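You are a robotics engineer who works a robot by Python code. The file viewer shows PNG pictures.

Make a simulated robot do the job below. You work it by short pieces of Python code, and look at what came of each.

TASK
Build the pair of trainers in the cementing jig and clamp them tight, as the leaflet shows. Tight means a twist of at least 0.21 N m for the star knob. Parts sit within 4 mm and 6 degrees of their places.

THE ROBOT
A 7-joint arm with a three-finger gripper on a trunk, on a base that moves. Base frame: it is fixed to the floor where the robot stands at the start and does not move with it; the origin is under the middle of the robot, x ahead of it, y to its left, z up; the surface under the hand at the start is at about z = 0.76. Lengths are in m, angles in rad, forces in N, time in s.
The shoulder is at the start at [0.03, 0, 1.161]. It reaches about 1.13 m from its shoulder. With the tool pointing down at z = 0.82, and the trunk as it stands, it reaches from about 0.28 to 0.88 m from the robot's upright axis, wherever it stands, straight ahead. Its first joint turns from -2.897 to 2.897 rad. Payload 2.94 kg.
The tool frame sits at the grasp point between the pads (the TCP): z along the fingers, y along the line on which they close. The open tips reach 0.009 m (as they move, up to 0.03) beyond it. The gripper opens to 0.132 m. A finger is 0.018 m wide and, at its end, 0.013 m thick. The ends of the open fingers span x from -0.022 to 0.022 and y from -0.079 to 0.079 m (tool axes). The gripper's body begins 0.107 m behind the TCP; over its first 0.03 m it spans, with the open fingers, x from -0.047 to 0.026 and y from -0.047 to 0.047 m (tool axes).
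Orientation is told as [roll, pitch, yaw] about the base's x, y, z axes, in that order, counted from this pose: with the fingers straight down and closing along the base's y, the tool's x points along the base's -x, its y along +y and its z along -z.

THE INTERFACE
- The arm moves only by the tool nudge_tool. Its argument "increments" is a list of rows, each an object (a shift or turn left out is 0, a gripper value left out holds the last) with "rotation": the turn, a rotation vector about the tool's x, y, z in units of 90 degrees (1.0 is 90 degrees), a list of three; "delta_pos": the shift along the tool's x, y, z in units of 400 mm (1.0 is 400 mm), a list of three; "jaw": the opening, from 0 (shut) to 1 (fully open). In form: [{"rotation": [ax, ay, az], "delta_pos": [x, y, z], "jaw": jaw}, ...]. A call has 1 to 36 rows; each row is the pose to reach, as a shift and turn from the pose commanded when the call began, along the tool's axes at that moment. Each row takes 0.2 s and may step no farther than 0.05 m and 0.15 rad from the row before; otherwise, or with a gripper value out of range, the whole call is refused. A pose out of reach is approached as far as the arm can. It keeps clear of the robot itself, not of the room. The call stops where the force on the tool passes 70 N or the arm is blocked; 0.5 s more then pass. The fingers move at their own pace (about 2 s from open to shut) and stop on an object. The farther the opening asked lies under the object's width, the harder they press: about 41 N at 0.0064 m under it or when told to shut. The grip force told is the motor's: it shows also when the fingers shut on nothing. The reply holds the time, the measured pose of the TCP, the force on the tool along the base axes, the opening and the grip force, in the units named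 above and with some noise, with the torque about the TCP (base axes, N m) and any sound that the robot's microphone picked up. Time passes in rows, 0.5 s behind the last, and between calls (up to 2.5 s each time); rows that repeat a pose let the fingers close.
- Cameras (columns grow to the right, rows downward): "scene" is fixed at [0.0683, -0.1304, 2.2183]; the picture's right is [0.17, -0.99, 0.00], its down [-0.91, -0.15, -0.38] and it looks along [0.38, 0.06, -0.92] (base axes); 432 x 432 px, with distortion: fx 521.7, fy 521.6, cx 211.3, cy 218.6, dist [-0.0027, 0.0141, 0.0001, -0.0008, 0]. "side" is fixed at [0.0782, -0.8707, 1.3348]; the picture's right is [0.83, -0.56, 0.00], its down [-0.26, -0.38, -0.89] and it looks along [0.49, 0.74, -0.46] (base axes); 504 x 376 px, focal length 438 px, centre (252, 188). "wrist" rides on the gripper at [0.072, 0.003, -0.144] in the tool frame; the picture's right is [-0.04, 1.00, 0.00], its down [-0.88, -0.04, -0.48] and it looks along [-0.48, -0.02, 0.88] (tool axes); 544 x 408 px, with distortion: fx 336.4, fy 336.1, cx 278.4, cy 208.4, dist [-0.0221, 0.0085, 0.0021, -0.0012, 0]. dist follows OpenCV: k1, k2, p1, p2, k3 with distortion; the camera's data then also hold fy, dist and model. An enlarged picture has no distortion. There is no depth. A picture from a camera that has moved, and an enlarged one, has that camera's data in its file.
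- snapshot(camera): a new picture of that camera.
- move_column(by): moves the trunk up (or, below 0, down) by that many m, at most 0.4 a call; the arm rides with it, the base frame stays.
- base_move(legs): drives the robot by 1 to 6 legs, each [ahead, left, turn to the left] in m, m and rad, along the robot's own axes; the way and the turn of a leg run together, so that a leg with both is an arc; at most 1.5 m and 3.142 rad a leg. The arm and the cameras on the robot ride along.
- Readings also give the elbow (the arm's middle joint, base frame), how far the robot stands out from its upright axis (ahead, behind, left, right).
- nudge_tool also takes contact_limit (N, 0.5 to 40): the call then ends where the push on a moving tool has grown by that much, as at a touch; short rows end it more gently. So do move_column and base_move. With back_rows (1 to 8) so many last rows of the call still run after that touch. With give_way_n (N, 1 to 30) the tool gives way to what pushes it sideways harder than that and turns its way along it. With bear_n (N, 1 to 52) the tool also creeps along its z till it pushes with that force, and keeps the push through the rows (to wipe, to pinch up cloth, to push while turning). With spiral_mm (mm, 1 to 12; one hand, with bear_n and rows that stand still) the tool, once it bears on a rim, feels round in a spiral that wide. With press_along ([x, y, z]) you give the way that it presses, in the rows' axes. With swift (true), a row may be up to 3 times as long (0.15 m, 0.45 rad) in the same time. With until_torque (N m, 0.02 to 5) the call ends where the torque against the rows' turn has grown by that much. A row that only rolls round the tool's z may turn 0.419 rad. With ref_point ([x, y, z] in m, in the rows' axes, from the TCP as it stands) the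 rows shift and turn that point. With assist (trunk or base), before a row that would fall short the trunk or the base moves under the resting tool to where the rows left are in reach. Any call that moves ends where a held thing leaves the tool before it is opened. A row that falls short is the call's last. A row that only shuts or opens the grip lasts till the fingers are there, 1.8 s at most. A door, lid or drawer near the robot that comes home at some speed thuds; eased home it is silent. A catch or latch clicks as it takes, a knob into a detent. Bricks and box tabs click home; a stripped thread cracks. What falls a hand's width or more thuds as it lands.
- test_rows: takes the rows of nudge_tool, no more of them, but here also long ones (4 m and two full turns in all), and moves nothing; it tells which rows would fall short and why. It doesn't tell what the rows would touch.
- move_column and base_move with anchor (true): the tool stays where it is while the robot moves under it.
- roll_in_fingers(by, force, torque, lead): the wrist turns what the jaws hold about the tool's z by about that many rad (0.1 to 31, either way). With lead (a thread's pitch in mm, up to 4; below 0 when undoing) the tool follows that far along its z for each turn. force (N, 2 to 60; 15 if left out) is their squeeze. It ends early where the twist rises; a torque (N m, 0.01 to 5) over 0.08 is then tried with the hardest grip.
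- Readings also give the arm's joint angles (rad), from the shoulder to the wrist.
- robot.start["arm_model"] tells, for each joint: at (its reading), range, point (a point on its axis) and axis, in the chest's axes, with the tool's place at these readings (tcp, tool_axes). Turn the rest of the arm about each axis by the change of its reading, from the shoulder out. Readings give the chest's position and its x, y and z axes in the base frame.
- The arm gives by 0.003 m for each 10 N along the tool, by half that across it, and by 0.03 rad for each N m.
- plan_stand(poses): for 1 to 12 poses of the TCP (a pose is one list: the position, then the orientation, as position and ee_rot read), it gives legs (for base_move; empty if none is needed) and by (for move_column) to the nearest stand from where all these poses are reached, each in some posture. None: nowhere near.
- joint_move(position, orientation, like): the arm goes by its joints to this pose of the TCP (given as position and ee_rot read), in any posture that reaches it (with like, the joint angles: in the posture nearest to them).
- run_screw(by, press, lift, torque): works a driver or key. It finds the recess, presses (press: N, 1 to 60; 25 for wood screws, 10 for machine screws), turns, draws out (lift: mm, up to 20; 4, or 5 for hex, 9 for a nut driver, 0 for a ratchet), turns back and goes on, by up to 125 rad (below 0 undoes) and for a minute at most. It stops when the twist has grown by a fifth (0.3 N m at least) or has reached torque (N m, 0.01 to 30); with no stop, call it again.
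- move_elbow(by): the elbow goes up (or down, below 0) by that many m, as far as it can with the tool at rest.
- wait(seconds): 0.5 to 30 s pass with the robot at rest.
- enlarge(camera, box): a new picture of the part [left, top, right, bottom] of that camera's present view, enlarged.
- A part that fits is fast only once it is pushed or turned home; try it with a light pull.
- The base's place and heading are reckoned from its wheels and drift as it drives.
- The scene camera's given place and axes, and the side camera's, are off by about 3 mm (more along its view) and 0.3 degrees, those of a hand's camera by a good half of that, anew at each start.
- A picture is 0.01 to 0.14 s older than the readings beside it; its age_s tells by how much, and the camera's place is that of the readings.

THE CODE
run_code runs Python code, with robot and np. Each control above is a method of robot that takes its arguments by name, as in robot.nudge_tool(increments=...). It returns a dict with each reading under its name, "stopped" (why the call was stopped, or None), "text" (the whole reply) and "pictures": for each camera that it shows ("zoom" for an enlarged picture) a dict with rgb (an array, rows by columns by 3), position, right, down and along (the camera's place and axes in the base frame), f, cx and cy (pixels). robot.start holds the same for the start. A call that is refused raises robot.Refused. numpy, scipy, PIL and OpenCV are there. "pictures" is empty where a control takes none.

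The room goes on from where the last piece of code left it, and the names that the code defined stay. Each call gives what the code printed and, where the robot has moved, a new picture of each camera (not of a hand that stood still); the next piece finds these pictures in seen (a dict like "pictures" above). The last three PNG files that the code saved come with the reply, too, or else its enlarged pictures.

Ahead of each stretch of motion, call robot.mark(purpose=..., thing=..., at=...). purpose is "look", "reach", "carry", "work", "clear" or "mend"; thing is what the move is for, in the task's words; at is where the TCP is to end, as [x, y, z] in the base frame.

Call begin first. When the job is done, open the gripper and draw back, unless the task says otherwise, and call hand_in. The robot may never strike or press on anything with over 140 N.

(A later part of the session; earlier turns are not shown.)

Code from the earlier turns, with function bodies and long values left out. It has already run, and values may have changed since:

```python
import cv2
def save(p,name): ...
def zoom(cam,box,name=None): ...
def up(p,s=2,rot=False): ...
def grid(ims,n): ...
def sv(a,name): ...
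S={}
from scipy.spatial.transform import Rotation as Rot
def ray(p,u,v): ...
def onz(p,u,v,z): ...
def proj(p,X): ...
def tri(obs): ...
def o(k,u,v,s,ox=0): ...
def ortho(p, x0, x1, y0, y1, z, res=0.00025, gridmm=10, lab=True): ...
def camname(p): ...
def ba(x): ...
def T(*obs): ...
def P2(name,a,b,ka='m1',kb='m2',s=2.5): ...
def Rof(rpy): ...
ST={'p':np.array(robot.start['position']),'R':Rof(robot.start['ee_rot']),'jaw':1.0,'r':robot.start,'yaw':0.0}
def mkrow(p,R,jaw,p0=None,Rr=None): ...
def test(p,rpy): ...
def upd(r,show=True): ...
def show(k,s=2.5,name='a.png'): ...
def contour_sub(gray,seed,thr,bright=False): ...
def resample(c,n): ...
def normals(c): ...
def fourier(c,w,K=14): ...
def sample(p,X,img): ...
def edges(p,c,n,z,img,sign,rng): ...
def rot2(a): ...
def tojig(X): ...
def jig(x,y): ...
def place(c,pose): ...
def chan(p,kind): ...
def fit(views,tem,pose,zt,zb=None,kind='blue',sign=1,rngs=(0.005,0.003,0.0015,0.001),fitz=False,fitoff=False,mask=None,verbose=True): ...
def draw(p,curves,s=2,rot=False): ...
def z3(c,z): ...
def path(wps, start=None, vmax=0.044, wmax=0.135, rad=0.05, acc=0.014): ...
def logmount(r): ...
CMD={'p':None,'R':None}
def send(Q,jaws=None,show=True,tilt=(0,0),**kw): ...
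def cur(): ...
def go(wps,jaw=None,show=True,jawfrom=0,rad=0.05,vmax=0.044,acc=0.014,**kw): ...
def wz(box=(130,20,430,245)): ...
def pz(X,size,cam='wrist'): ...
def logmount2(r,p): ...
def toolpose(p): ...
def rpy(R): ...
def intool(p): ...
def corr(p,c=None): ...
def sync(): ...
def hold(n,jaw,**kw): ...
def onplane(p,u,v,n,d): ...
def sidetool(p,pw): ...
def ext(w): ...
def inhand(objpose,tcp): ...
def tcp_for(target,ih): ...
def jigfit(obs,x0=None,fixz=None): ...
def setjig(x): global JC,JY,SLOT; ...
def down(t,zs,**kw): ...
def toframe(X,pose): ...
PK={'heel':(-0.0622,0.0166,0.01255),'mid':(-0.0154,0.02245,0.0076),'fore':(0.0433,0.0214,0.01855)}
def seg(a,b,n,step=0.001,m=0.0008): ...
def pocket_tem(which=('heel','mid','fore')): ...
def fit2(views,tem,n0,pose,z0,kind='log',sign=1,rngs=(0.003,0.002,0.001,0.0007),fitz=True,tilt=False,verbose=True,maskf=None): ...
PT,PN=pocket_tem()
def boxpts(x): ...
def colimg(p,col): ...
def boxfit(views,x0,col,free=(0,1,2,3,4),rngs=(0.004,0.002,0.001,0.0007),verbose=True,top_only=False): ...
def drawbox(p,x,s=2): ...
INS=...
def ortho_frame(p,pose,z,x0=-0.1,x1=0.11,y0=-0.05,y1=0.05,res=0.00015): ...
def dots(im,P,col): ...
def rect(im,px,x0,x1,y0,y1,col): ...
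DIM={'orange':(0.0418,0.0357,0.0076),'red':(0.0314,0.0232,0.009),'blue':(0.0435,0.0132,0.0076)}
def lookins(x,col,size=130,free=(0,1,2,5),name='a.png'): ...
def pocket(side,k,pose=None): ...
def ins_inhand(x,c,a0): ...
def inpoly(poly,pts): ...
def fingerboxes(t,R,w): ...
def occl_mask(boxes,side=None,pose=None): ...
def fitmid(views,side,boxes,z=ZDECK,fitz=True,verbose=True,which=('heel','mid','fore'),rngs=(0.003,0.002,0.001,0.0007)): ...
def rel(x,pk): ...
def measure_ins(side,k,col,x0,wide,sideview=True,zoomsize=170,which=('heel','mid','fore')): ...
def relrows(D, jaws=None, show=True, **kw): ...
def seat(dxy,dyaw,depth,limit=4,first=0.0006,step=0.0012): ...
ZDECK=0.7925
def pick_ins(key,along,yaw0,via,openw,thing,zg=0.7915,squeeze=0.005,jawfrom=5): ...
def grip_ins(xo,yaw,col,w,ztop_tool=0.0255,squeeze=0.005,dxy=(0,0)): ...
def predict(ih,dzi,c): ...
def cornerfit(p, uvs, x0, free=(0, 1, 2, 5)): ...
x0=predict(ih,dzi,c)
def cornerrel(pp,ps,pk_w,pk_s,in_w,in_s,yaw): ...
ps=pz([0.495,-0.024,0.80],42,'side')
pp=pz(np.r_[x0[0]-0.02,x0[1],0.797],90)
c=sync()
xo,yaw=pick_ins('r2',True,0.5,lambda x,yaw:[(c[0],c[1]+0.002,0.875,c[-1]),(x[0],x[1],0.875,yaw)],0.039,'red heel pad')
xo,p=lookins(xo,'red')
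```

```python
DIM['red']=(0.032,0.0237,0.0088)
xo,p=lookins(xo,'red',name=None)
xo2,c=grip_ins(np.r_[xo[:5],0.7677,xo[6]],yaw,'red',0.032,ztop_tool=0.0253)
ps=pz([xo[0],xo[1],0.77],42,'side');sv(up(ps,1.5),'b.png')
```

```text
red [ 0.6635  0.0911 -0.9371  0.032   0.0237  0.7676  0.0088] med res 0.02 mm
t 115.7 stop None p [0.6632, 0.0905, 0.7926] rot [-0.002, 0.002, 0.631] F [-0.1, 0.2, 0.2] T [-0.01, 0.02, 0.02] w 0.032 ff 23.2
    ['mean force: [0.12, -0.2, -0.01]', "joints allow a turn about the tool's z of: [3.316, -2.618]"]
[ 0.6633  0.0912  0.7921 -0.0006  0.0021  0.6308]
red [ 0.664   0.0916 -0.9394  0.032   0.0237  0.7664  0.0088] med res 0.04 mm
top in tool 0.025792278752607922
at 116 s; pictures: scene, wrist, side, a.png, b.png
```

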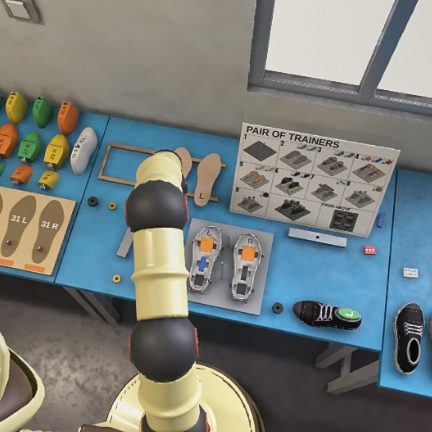

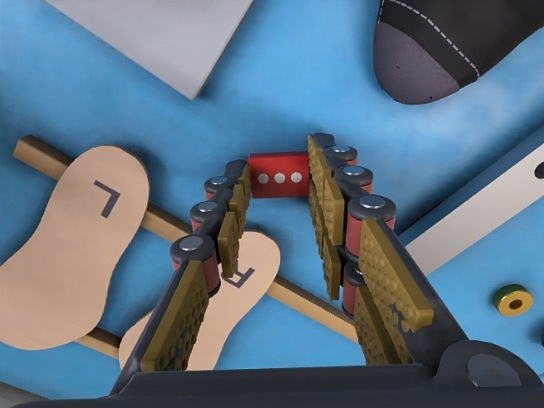

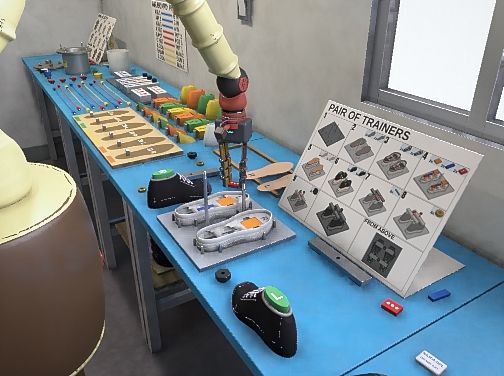

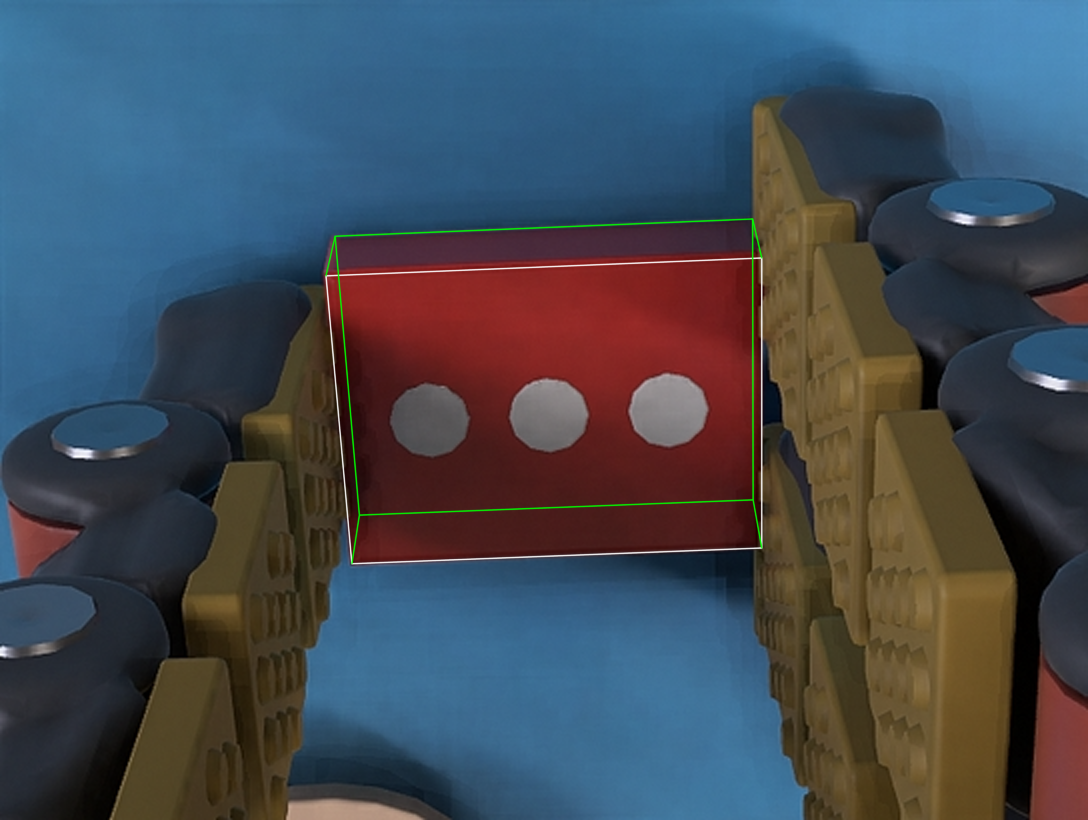

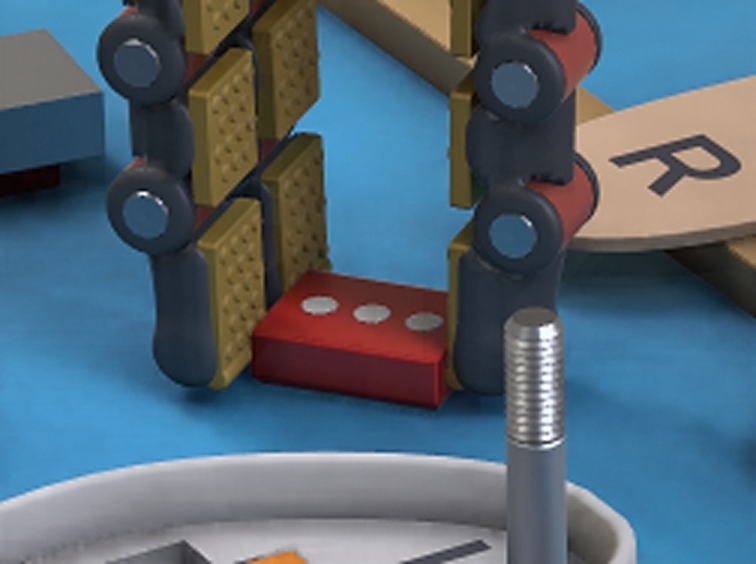

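```python
def gotilt(wps,tilt_end,tilt_start=(0,0,0),frac=(0.3,0.8),jaw=None,jawfrom=0,rad=0.05,vmax=0.044,show=True,test=False,**kw):
    Q=path(wps,cur(),rad=rad,vmax=vmax,wmax=0.13);n=len(Q);assert n<=36
    s=np.clip((np.arange(1,n+1)/n-frac[0])/(frac[1]-frac[0]),0,1);s=s*s*(3-2*s)
    rows=[];p0=CMD['p'];Rr=CMD['R']
    for i,q in enumerate(Q):
        R=Rot.from_rotvec(np.array(tilt_start)*(1-s[i])+np.array(tilt_end)*s[i]).as_matrix()@Rof([0,0,q[3]])
        rows.append(mkrow(q[:3],R,None if(jaw is None or i<jawfrom) else jaw/0.132,p0,Rr))
    if test: return robot.test_rows(increments=rows)['text']
    r=robot.nudge_tool(increments=rows,**kw);upd(r,show);CMD['yaw']=Q[-1][3];CMD['p']=Q[-1][:3].copy();CMD['R']=R
    return r
def intoolbox(x,p): return (boxpts(x)-p['tcp'])@p['R']
def red_target(side,BT,gap,theta=np.radians(8),g=0.0007):
    pk=pocket(side,'heel');yaw=pk[2]-np.pi/2
    ax=BT[4]-BT[7];e=np.arctan2(ax[0],ax[1]);e=(e+np.pi/2)%np.pi-np.pi/2
    tv=np.r_[rot2(pk[2])@[0,1],0]*theta
    best=None
    for sg in(1,-1):
        R=Rot.from_rotvec(tv).as_matrix()@Rof([0,0,yaw+sg*e]);a=R@ax;err=abs((np.arctan2(a[1],a[0])-pk[2]+np.pi/2)%np.pi-np.pi/2)
        if best is None or err<best[0]: best=(err,R,yaw+sg*e)
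    _,R,yw=best;bot=BT[4:];fe=bot[np.argsort(-bot[:,1])[:2]].mean(0)
    P=np.r_[place(np.array([[PK['heel'][1]-g,0]]),pk)[0],ZDECK+gap]-R@fe
    return P,yw,tv
pw=corr(wz((200,110,360,230)));BT=intoolbox(xo2,pw);print(BT*1000)
P,yw,tv=red_target('L',BT,0.004);print(P,yw,tv)
c=sync()
robot.mark(purpose='carry',thing='red heel pad',at=[P[0],P[1],P[2]-0.006])
r=gotilt([(c[0],c[1],0.865,c[-1]),(0.54,0.0,0.885,-0.8),(P[0],P[1],0.88,yw),(P[0],P[1],P[2],yw)],tv,rad=[0.04,0.04,0.03])
c=sync();print(c)
def measure_red(side,BT,wide=(20,40,440,355)):
    pw=corr(wz(wide));B3=BT@pw['R'].T+pw['tcp'];p=pz(B3.mean(0),170)
    B=fingerboxes(pw['tcp'],pw['R'],ST['r']['grip_width'])+[B3]
    pm,zm=fitmid([pw,p],side,B);pk=pocket(side,'heel',pm)
    L=np.c_[toframe(B3[4:],pk),B3[4:,2]-zm]*1000;L=L[np.lexsort((L[:,1],-np.sign(L[:,0])))]
    print('bottom corners in pocket frame (half sizes 16.6, 12.55)\n',L.round(2))
    def dr(p,s=2):
        im=up(p,s).copy();uv=proj(p,B3)*s-0.5
        for i,j in[(0,1),(1,2),(2,3),(3,0),(4,5),(5,6),(6,7),(7,4),(0,4),(1,5),(2,6),(3,7)]: cv2.line(im,tuple((uv[i]*8).round().astype(int).tolist()),tuple((uv[j]*8).round().astype(int).tolist()),(255,255,255) if j<4 else (0,255,0),1,cv2.LINE_AA,3)
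        dots(im,proj(p,z3(place(PT,pm),zm))*s-0.5,(0,255,255));return im
    sv(dr(p),'a.png')
    ps=pz(np.r_[pk[:2],zm+0.003],84,'side');pq,_=fitmid([ps],side,B,z=zm,fitz=False)
    ps2=pz(np.r_[pk[:2],zm+0.003],50,'side');ps2=dict(ps2);ps2['position']=ps2['position']+np.r_[pk[:2]-pocket(side,'heel',pq)[:2],0]
    sv(dr(ps2),'b.png')
    return {'L':L,'pk':pk,'zm':zm,'pm':pm}
M=measure_red('L',BT,wide=(140,60,544,363))
```

```text
[[-12.6422 -16.0595  25.775 ]
 [ 11.0577 -16.0727  25.8253]
 [ 11.0756  15.9273  25.8065]
 [-12.6244  15.9405  25.7561]
 [-12.6609 -16.0543  34.575 ]
 [ 11.039  -16.0675  34.6253]
 [ 11.0569  15.9325  34.6064]
 [-12.6431  15.9457  34.5561]]
[ 0.4659 -0.0227  0.833 ] -1.607354465390431 [0.005  0.1395 0.    ]
t 120.6 stop None p [0.4648, -0.0256, 0.8336] rot [-0.133, 0.003, -1.602] F [0.6, -0.2, 0.3] T [0.02, 0.02, -0.02] w 0.032 ff 23.9
    ["joints allow a turn about the tool's z of: [1.222, -4.538]"]
[ 0.4657 -0.0251  0.8329 -0.1354  0.0045 -1.6024]
fit2 [ 0.5227 -0.0271 -0.0349] z 0.7935 slope 0.0000 rms 0.09mm n=164/796
bottom corners in pocket frame (half sizes 16.6, 12.55)
 [[ 16.33 -12.45   2.91]
 [ 16.23  11.25   2.97]
 [-15.38 -12.59   7.21]
 [-15.48  11.11   7.27]]
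fit2 [ 0.5205 -0.0273 -0.0355] z 0.7935 slope 0.0000 rms 0.09mm n=63/398
at 121 s; pictures: scene, wrist, side, a.png, b.png
```

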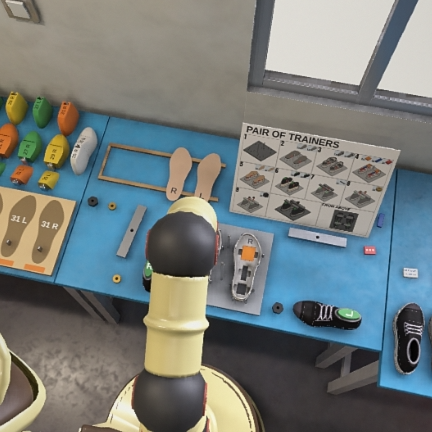

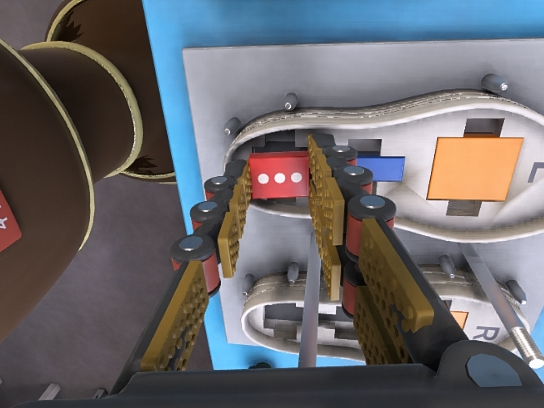

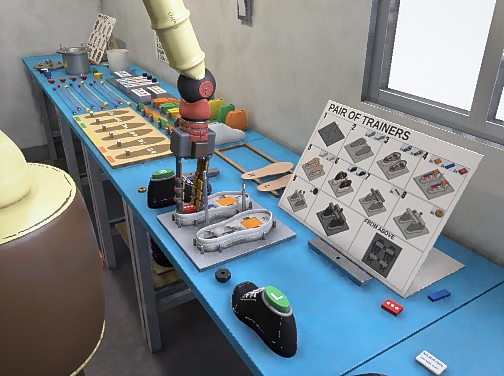

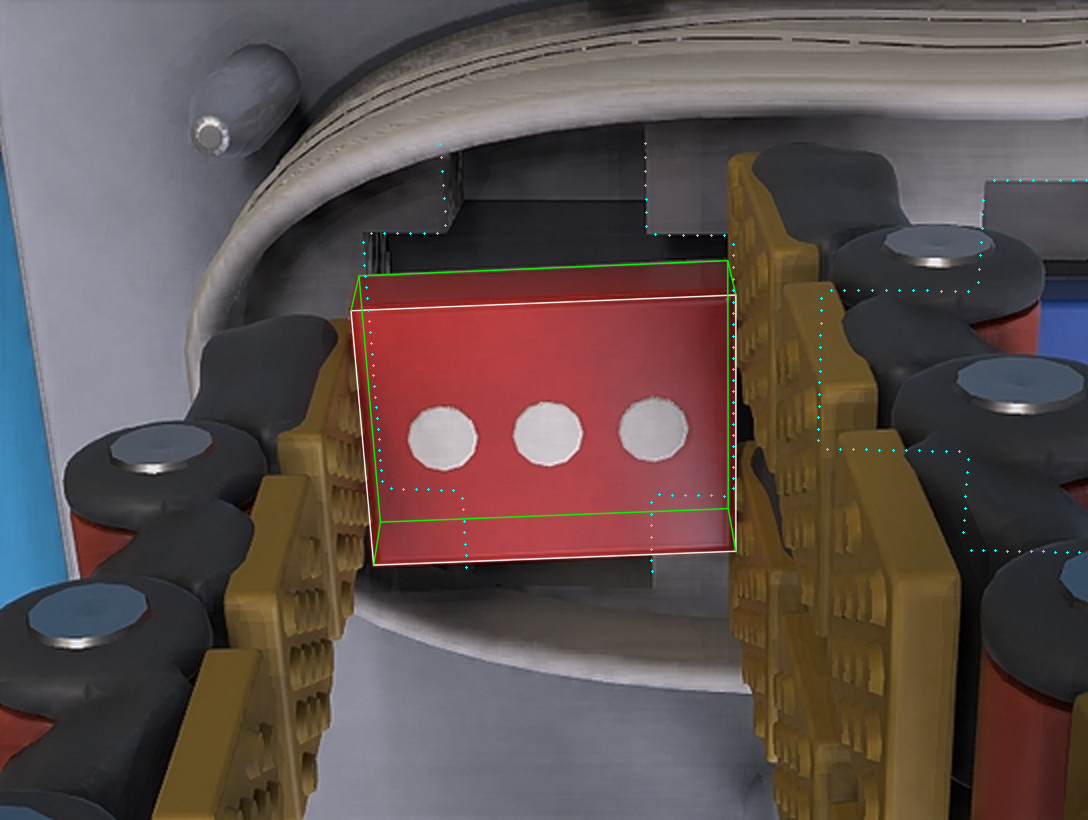

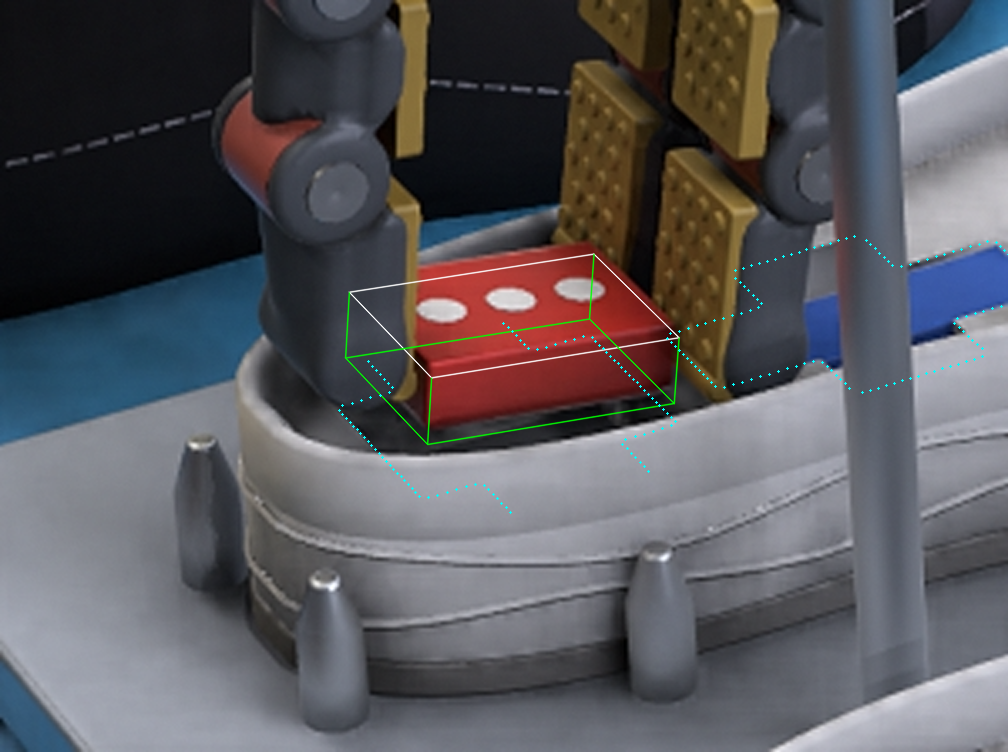

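```python
r=seat(rot2(-0.035)@np.array([-0.0005,0.0001]),-0.003,0.0095,limit=3)
c=sync();print(c)
M=measure_red('L',BT,wide=(140,60,544,363))
```

```text
t 122.4 stop stopped in row 7: the force on the tool changed by as much as was asked; the commanded pose now lies on the row's line, as far along as the tool got p [0.4657, -0.0242, 0.8283] rot [-0.136, 0.001, -1.612] F [-0.3, 0.5, 0.0] T [0.0, 0.01, 0.04] w 0.032 ff 24.0
    ["joints allow a turn about the tool's z of: [1.222, -4.538]", "stopped in row 7: the force on the tool changed by as much as was asked; the commanded pose now lies on the row's line, as far along as the tool got"]
[ 0.4655 -0.0237  0.8278 -0.136   0.0032 -1.6108]
fit2 [ 0.5229 -0.0258 -0.0358] z 0.7938 slope 0.0000 rms 0.10mm n=169/796
bottom corners in pocket frame (half sizes 16.6, 12.55)
 [[ 15.87 -12.5   -2.4 ]
 [ 15.95  11.2   -2.37]
 [-15.84 -12.4    1.92]
 [-15.76  11.3    1.95]]
fit2 [ 0.5203 -0.0277 -0.0351] z 0.7938 slope 0.0000 rms 0.10mm n=57/398
at 122 s; pictures: scene, wrist, side, a.png, b.png
```

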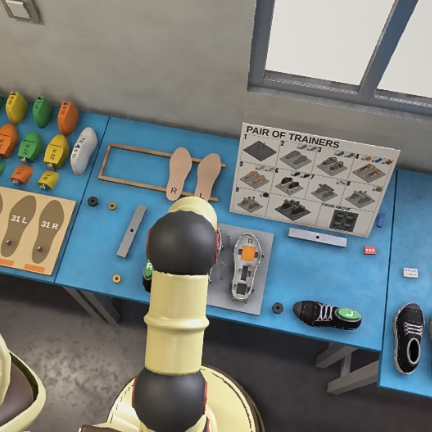

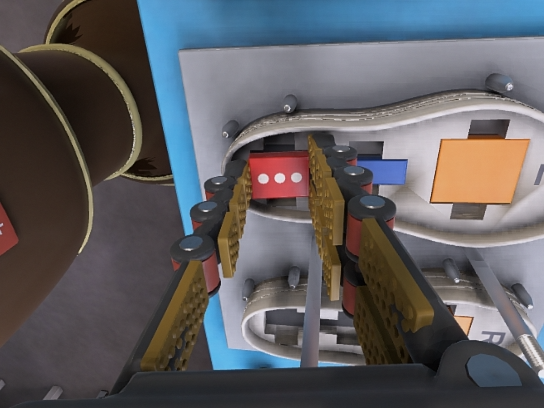

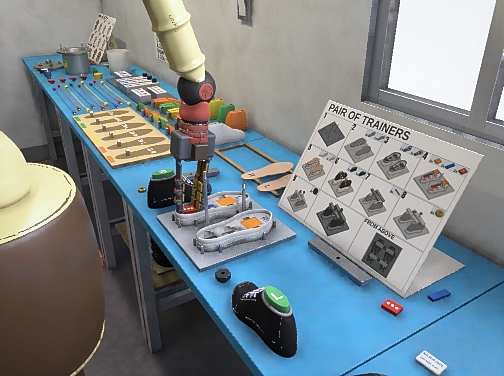

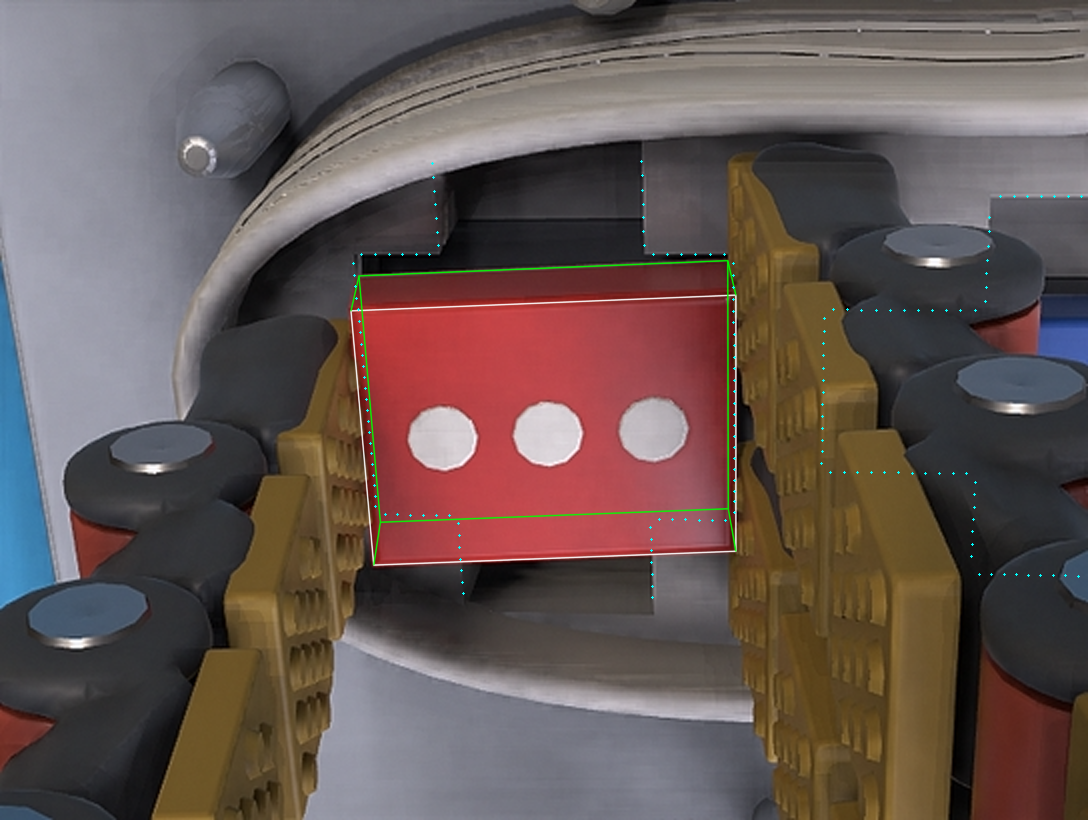

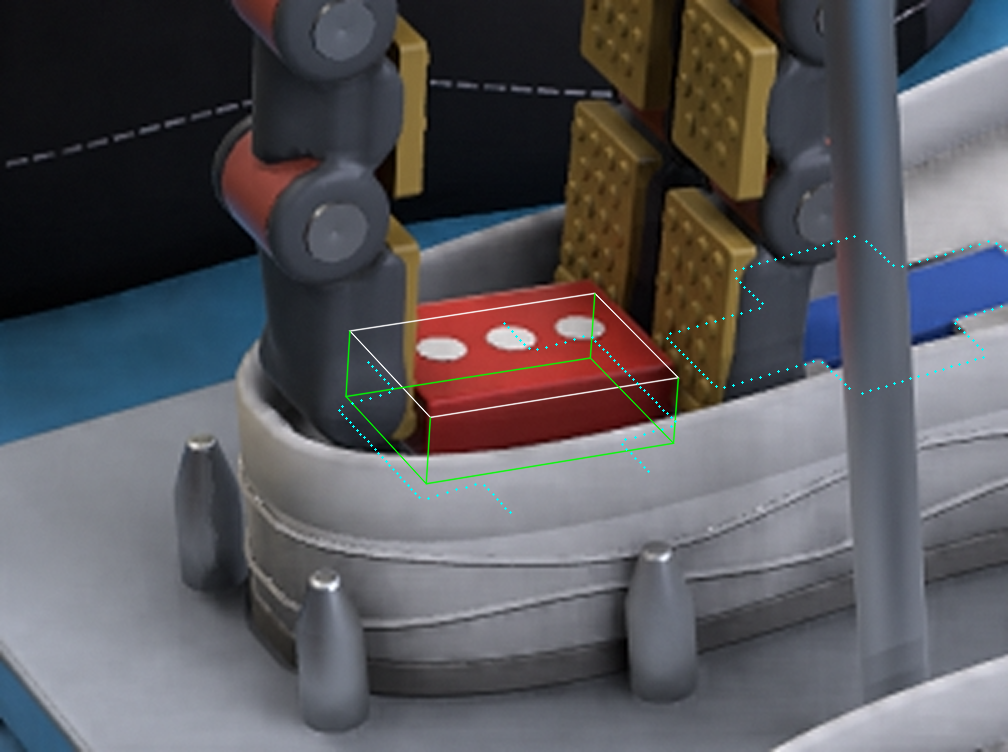

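```python
robot.mark(purpose='clear',thing='red heel pad',at=[c[0],c[1],0.87])
r=relrows([[0,0,0,0]]*2,0.0348)
S['i2']=corr(wz((190,100,370,235)));show('i2',2,'a.png');ps=pz([0.461,-0.024,0.797],50,'side');sv(up(ps,1.5),'b.png')
```

```text
t 123.5 stop None p [0.4655, -0.024, 0.8283] rot [-0.138, 0.0, -1.611] F [1.1, 0.0, -0.7] T [0.0, 0.01, -0.02] w 0.0351 ff 0.0
    ['mean force: [0.18, -0.26, 0.56]', "joints allow a turn about the tool's z of: [1.222, -4.538]"]
at 124 s; pictures: scene, wrist, side, a.png, b.png
```

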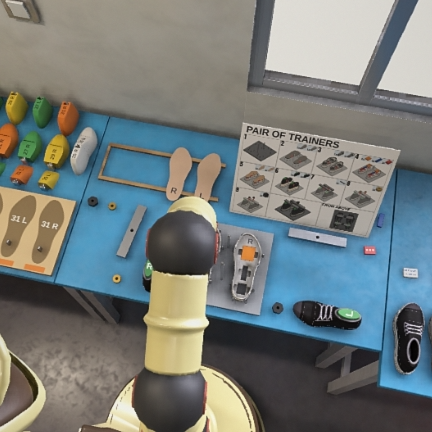

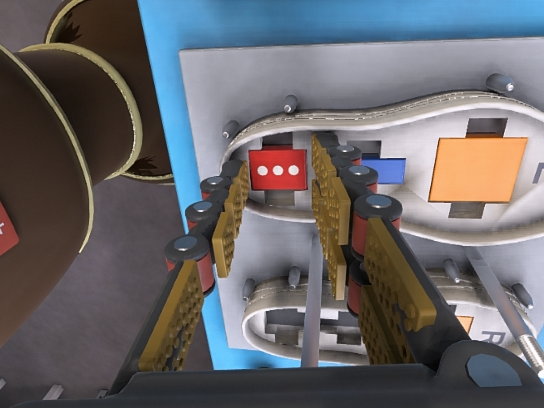

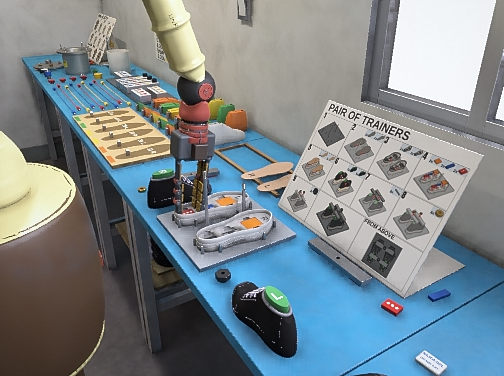

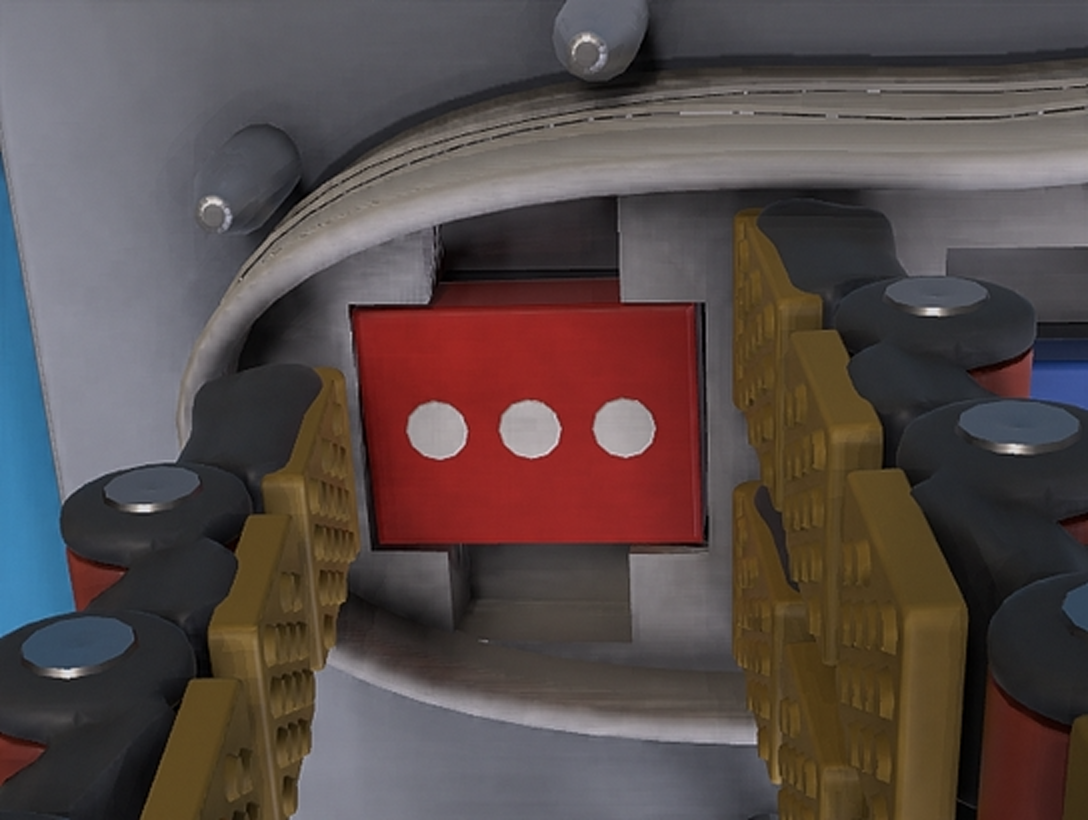

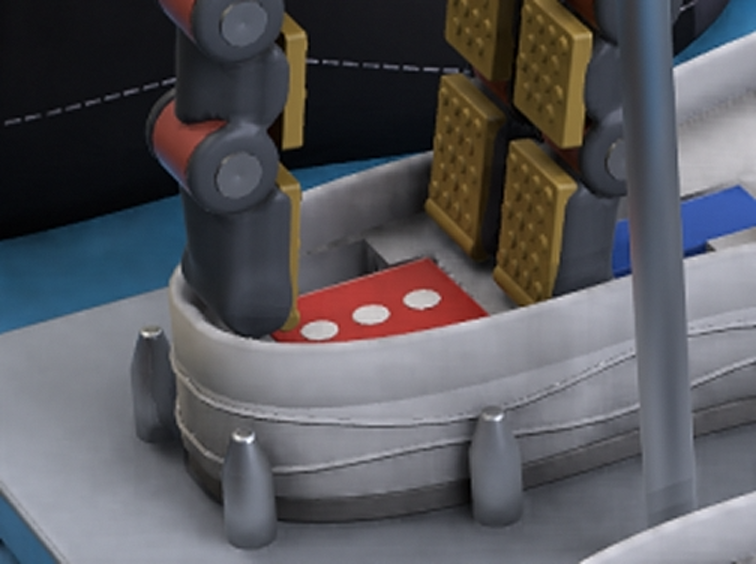

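```python
c=sync();CMD['yaw']=c[-1]
col,x=INS['r1'];x=np.array([0.640,-0.4997,-1.425,0.032,0.0237,0.7672,0.0088]);yaw=x[2]+np.pi/2
robot.mark(purpose='reach',thing='red heel pad',at=[x[0],x[1],0.793])
r=gotilt([(c[0]+0.004,c[1]+0.002,0.985,c[-1]),(0.55,-0.2,0.985,-0.8),(x[0],x[1],0.89,yaw),(x[0],x[1],0.812,yaw)],(0,0,0),tilt_start=tv,frac=(0.1,0.5),rad=[0.03,0.08,0.05],jaw=0.040,jawfrom=6)
print(sync());xo,p=lookins(x,'red',name=None)
S['b1w']=corr(wz((170,230,390,395)));show('b1w',2,'c.png')
assert np.linalg.norm(xo[:2]-x[:2])<0.005
xo2,c=grip_ins(np.r_[xo[:5],(xo[5]+0.7672)/2,xo[6]],xo[2]+np.pi/2,'red',0.032,ztop_tool=0.0255)
ps=pz([xo[0],xo[1],0.77],60,'side');sv(up(ps,1.5),'b.png')
```

```text
t 129.0 stop None p [0.6419, -0.4992, 0.8118] rot [0.003, 0.0, 0.147] F [0.7, -0.8, -0.5] T [-0.02, 0.01, -0.01] w 0.0401 ff 0.0
    ["joints allow a turn about the tool's z of: [3.665, -2.094]"]
[ 0.6407 -0.4991  0.8111  0.005   0.0007  0.1471]
red [ 0.6398 -0.5002 -1.4273  0.032   0.0237  0.767   0.0088] med res 0.01 mm
t 131.2 stop None p [0.6404, -0.5002, 0.7933] rot [-0.002, -0.008, 0.146] F [-0.3, 0.0, -0.2] T [0.0, -0.02, 0.0] w 0.0318 ff 24.2
    ['mean force: [-0.09, 0.12, 0.06]', "joints allow a turn about the tool's z of: [3.665, -2.094]"]
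[ 0.6387 -0.4994  0.7936  0.0013 -0.006   0.147 ]
red [ 0.64   -0.4993 -1.4184  0.032   0.0237  0.7685  0.0088] med res 0.03 mm
top in tool 0.02510373750427508
at 131 s; pictures: scene, wrist, side, c.png, a.png, b.png
```

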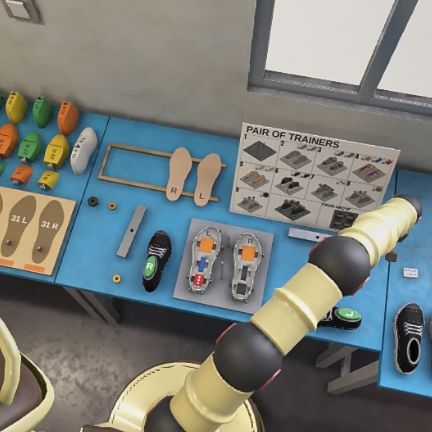

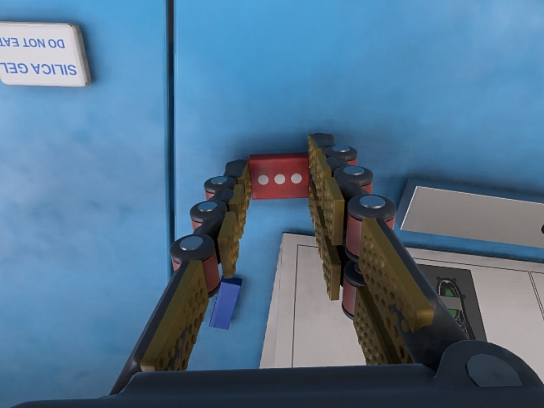

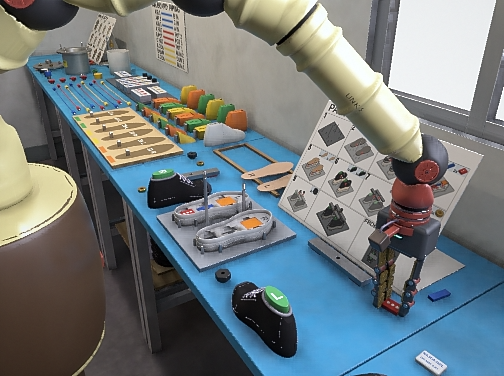

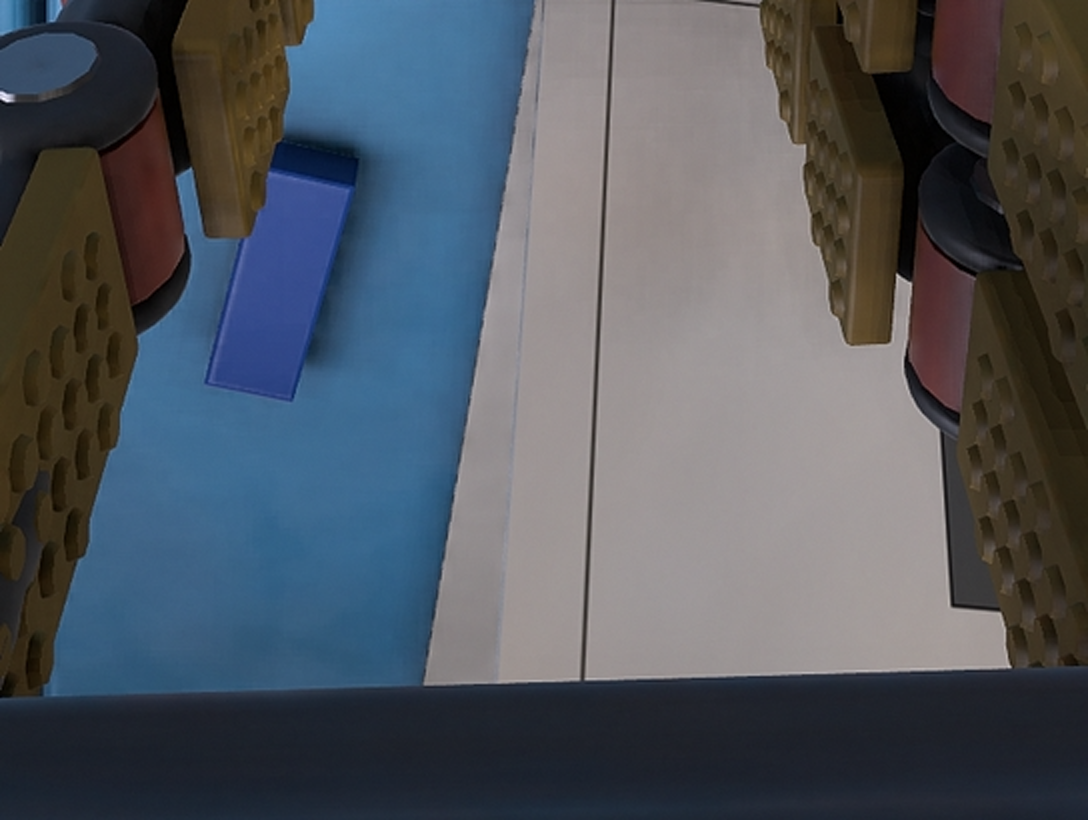

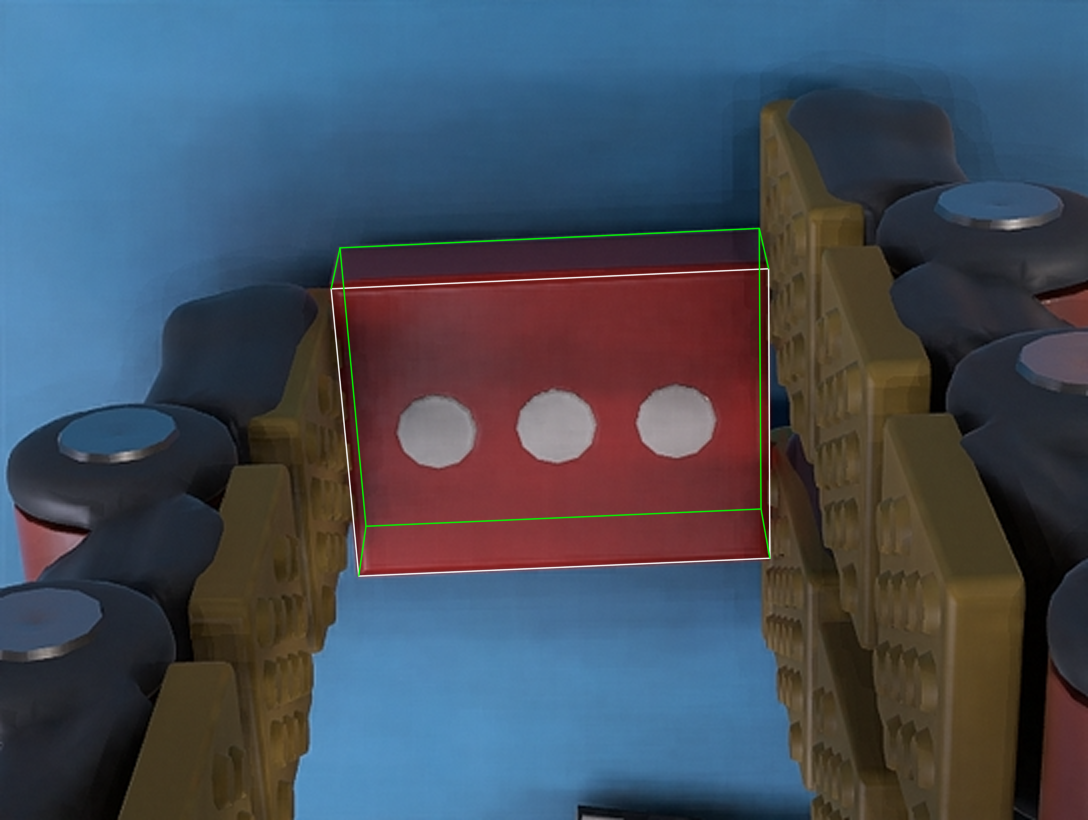

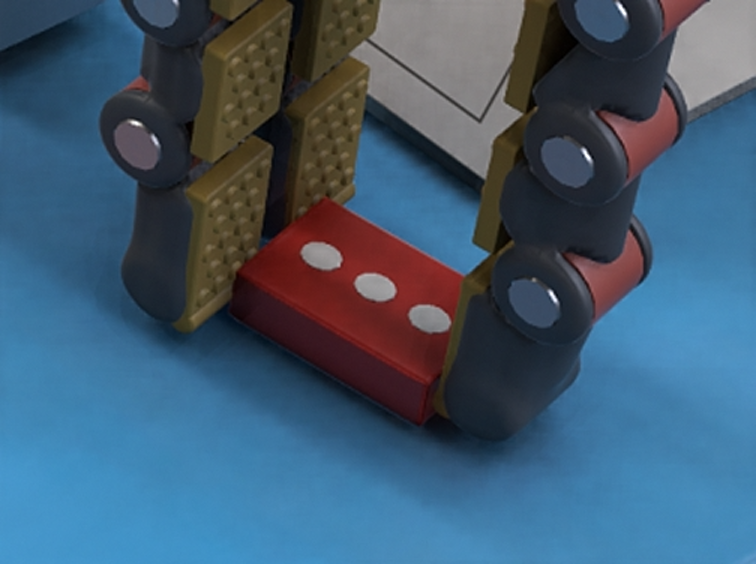

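```python
pw=corr(wz((200,110,360,230)));BT=intoolbox(xo2,pw)
P,yw,tv=red_target('R',BT,0.004);print(P,yw,tv)
c=sync()
robot.mark(purpose='carry',thing='red heel pad',at=[P[0],P[1],P[2]-0.006])
r=gotilt([(c[0],c[1],0.865,c[-1]),(0.52,-0.22,0.885,-1.1),(P[0],P[1],0.88,yw),(P[0],P[1],P[2],yw)],tv,rad=[0.04,0.04,0.03])
c=sync();print(c)
M=measure_red('R',BT,wide=(140,60,544,363))
```

```text
[ 0.4605 -0.1446  0.8323] -1.612151371218256 [0.005  0.1395 0.    ]
t 136.1 stop None p [0.4628, -0.1454, 0.83] rot [-0.143, -0.006, -1.613] F [-0.5, 0.6, 0.0] T [0.03, -0.04, -0.01] w 0.0318 ff 23.9
    ["joints allow a turn about the tool's z of: [1.396, -4.363]"]
[ 0.4619 -0.1443  0.8304 -0.1433 -0.0061 -1.6156]
fit2 [ 0.516  -0.1477 -0.0396] z 0.7940 slope 0.0000 rms 0.09mm n=183/796
bottom corners in pocket frame (half sizes 16.6, 12.55)
 [[ 18.79 -11.96   0.57]
 [ 18.81  11.74   0.58]
 [-12.88 -11.94   5.18]
 [-12.86  11.76   5.2 ]]
fit2 [ 0.5149 -0.149  -0.0366] z 0.7940 slope 0.0000 rms 0.09mm n=67/398
at 136 s; pictures: scene, wrist, side, a.png, b.png
```

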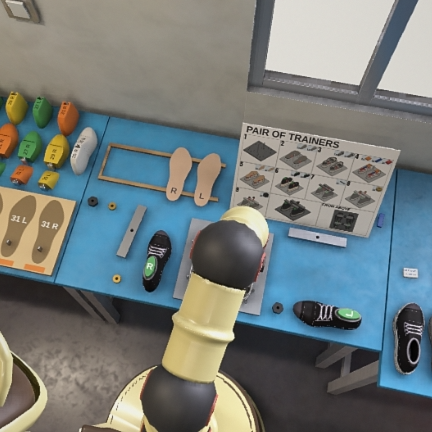

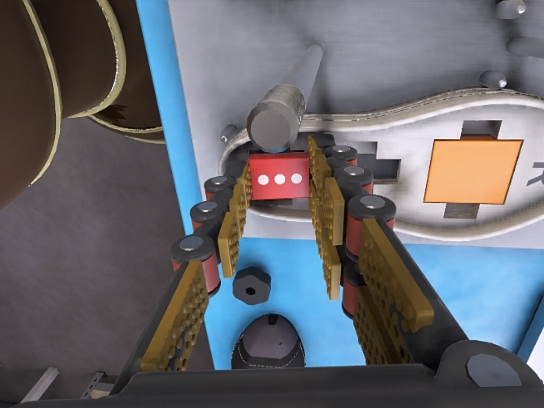

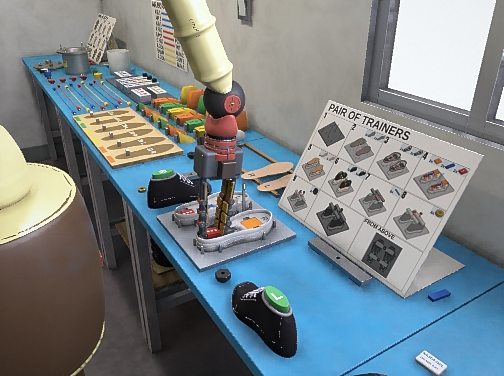

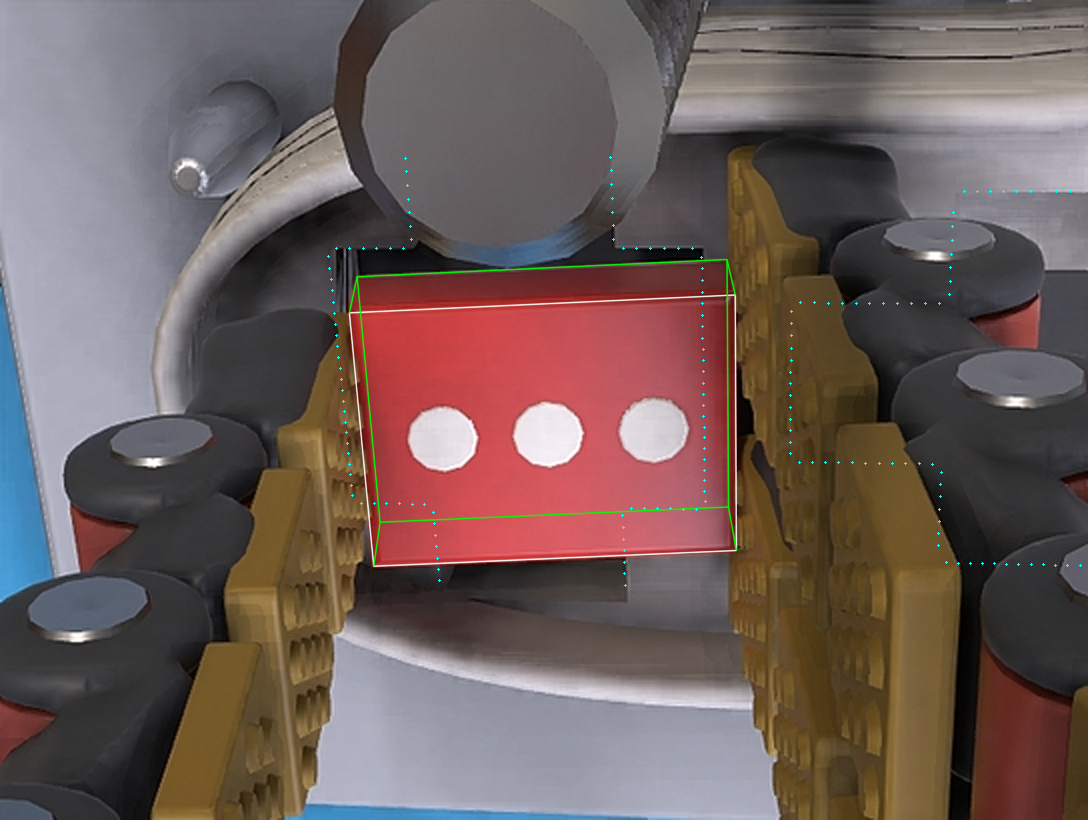

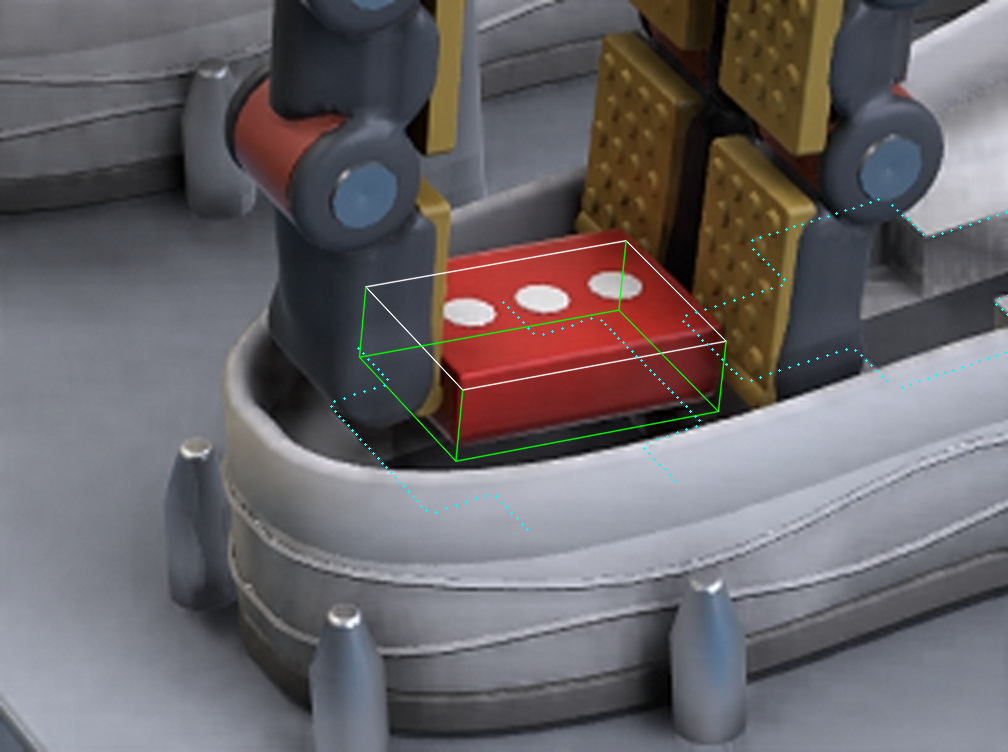

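```python
d=rot2(-0.038)@np.array([-0.0028,-0.0005])
r=relrows([[d[0]*0.6,d[1]*0.6,0,0],[d[0],d[1],-0.0003,0]])
c=sync();print(c)
M=measure_red('R',BT,wide=(140,60,544,363))
```

```text
t 136.8 stop None p [0.4603, -0.1462, 0.8297] rot [-0.143, -0.006, -1.613] F [-0.5, 0.2, 0.5] T [0.03, -0.01, 0.01] w 0.0318 ff 23.8
    ["joints allow a turn about the tool's z of: [1.396, -4.363]"]
[ 0.4607 -0.1465  0.8301 -0.1411 -0.0059 -1.6139]
fit2 [ 0.517  -0.148  -0.0376] z 0.7939 slope 0.0000 rms 0.09mm n=185/796
bottom corners in pocket frame (half sizes 16.6, 12.55)
 [[ 16.77 -13.69   0.4 ]
 [ 16.8   10.01   0.42]
 [-14.9  -13.66   4.94]
 [-14.88  10.04   4.96]]
fit2 [ 0.515  -0.1488 -0.0374] z 0.7939 slope 0.0000 rms 0.10mm n=64/398
at 137 s; pictures: scene, wrist, side, a.png, b.png
```

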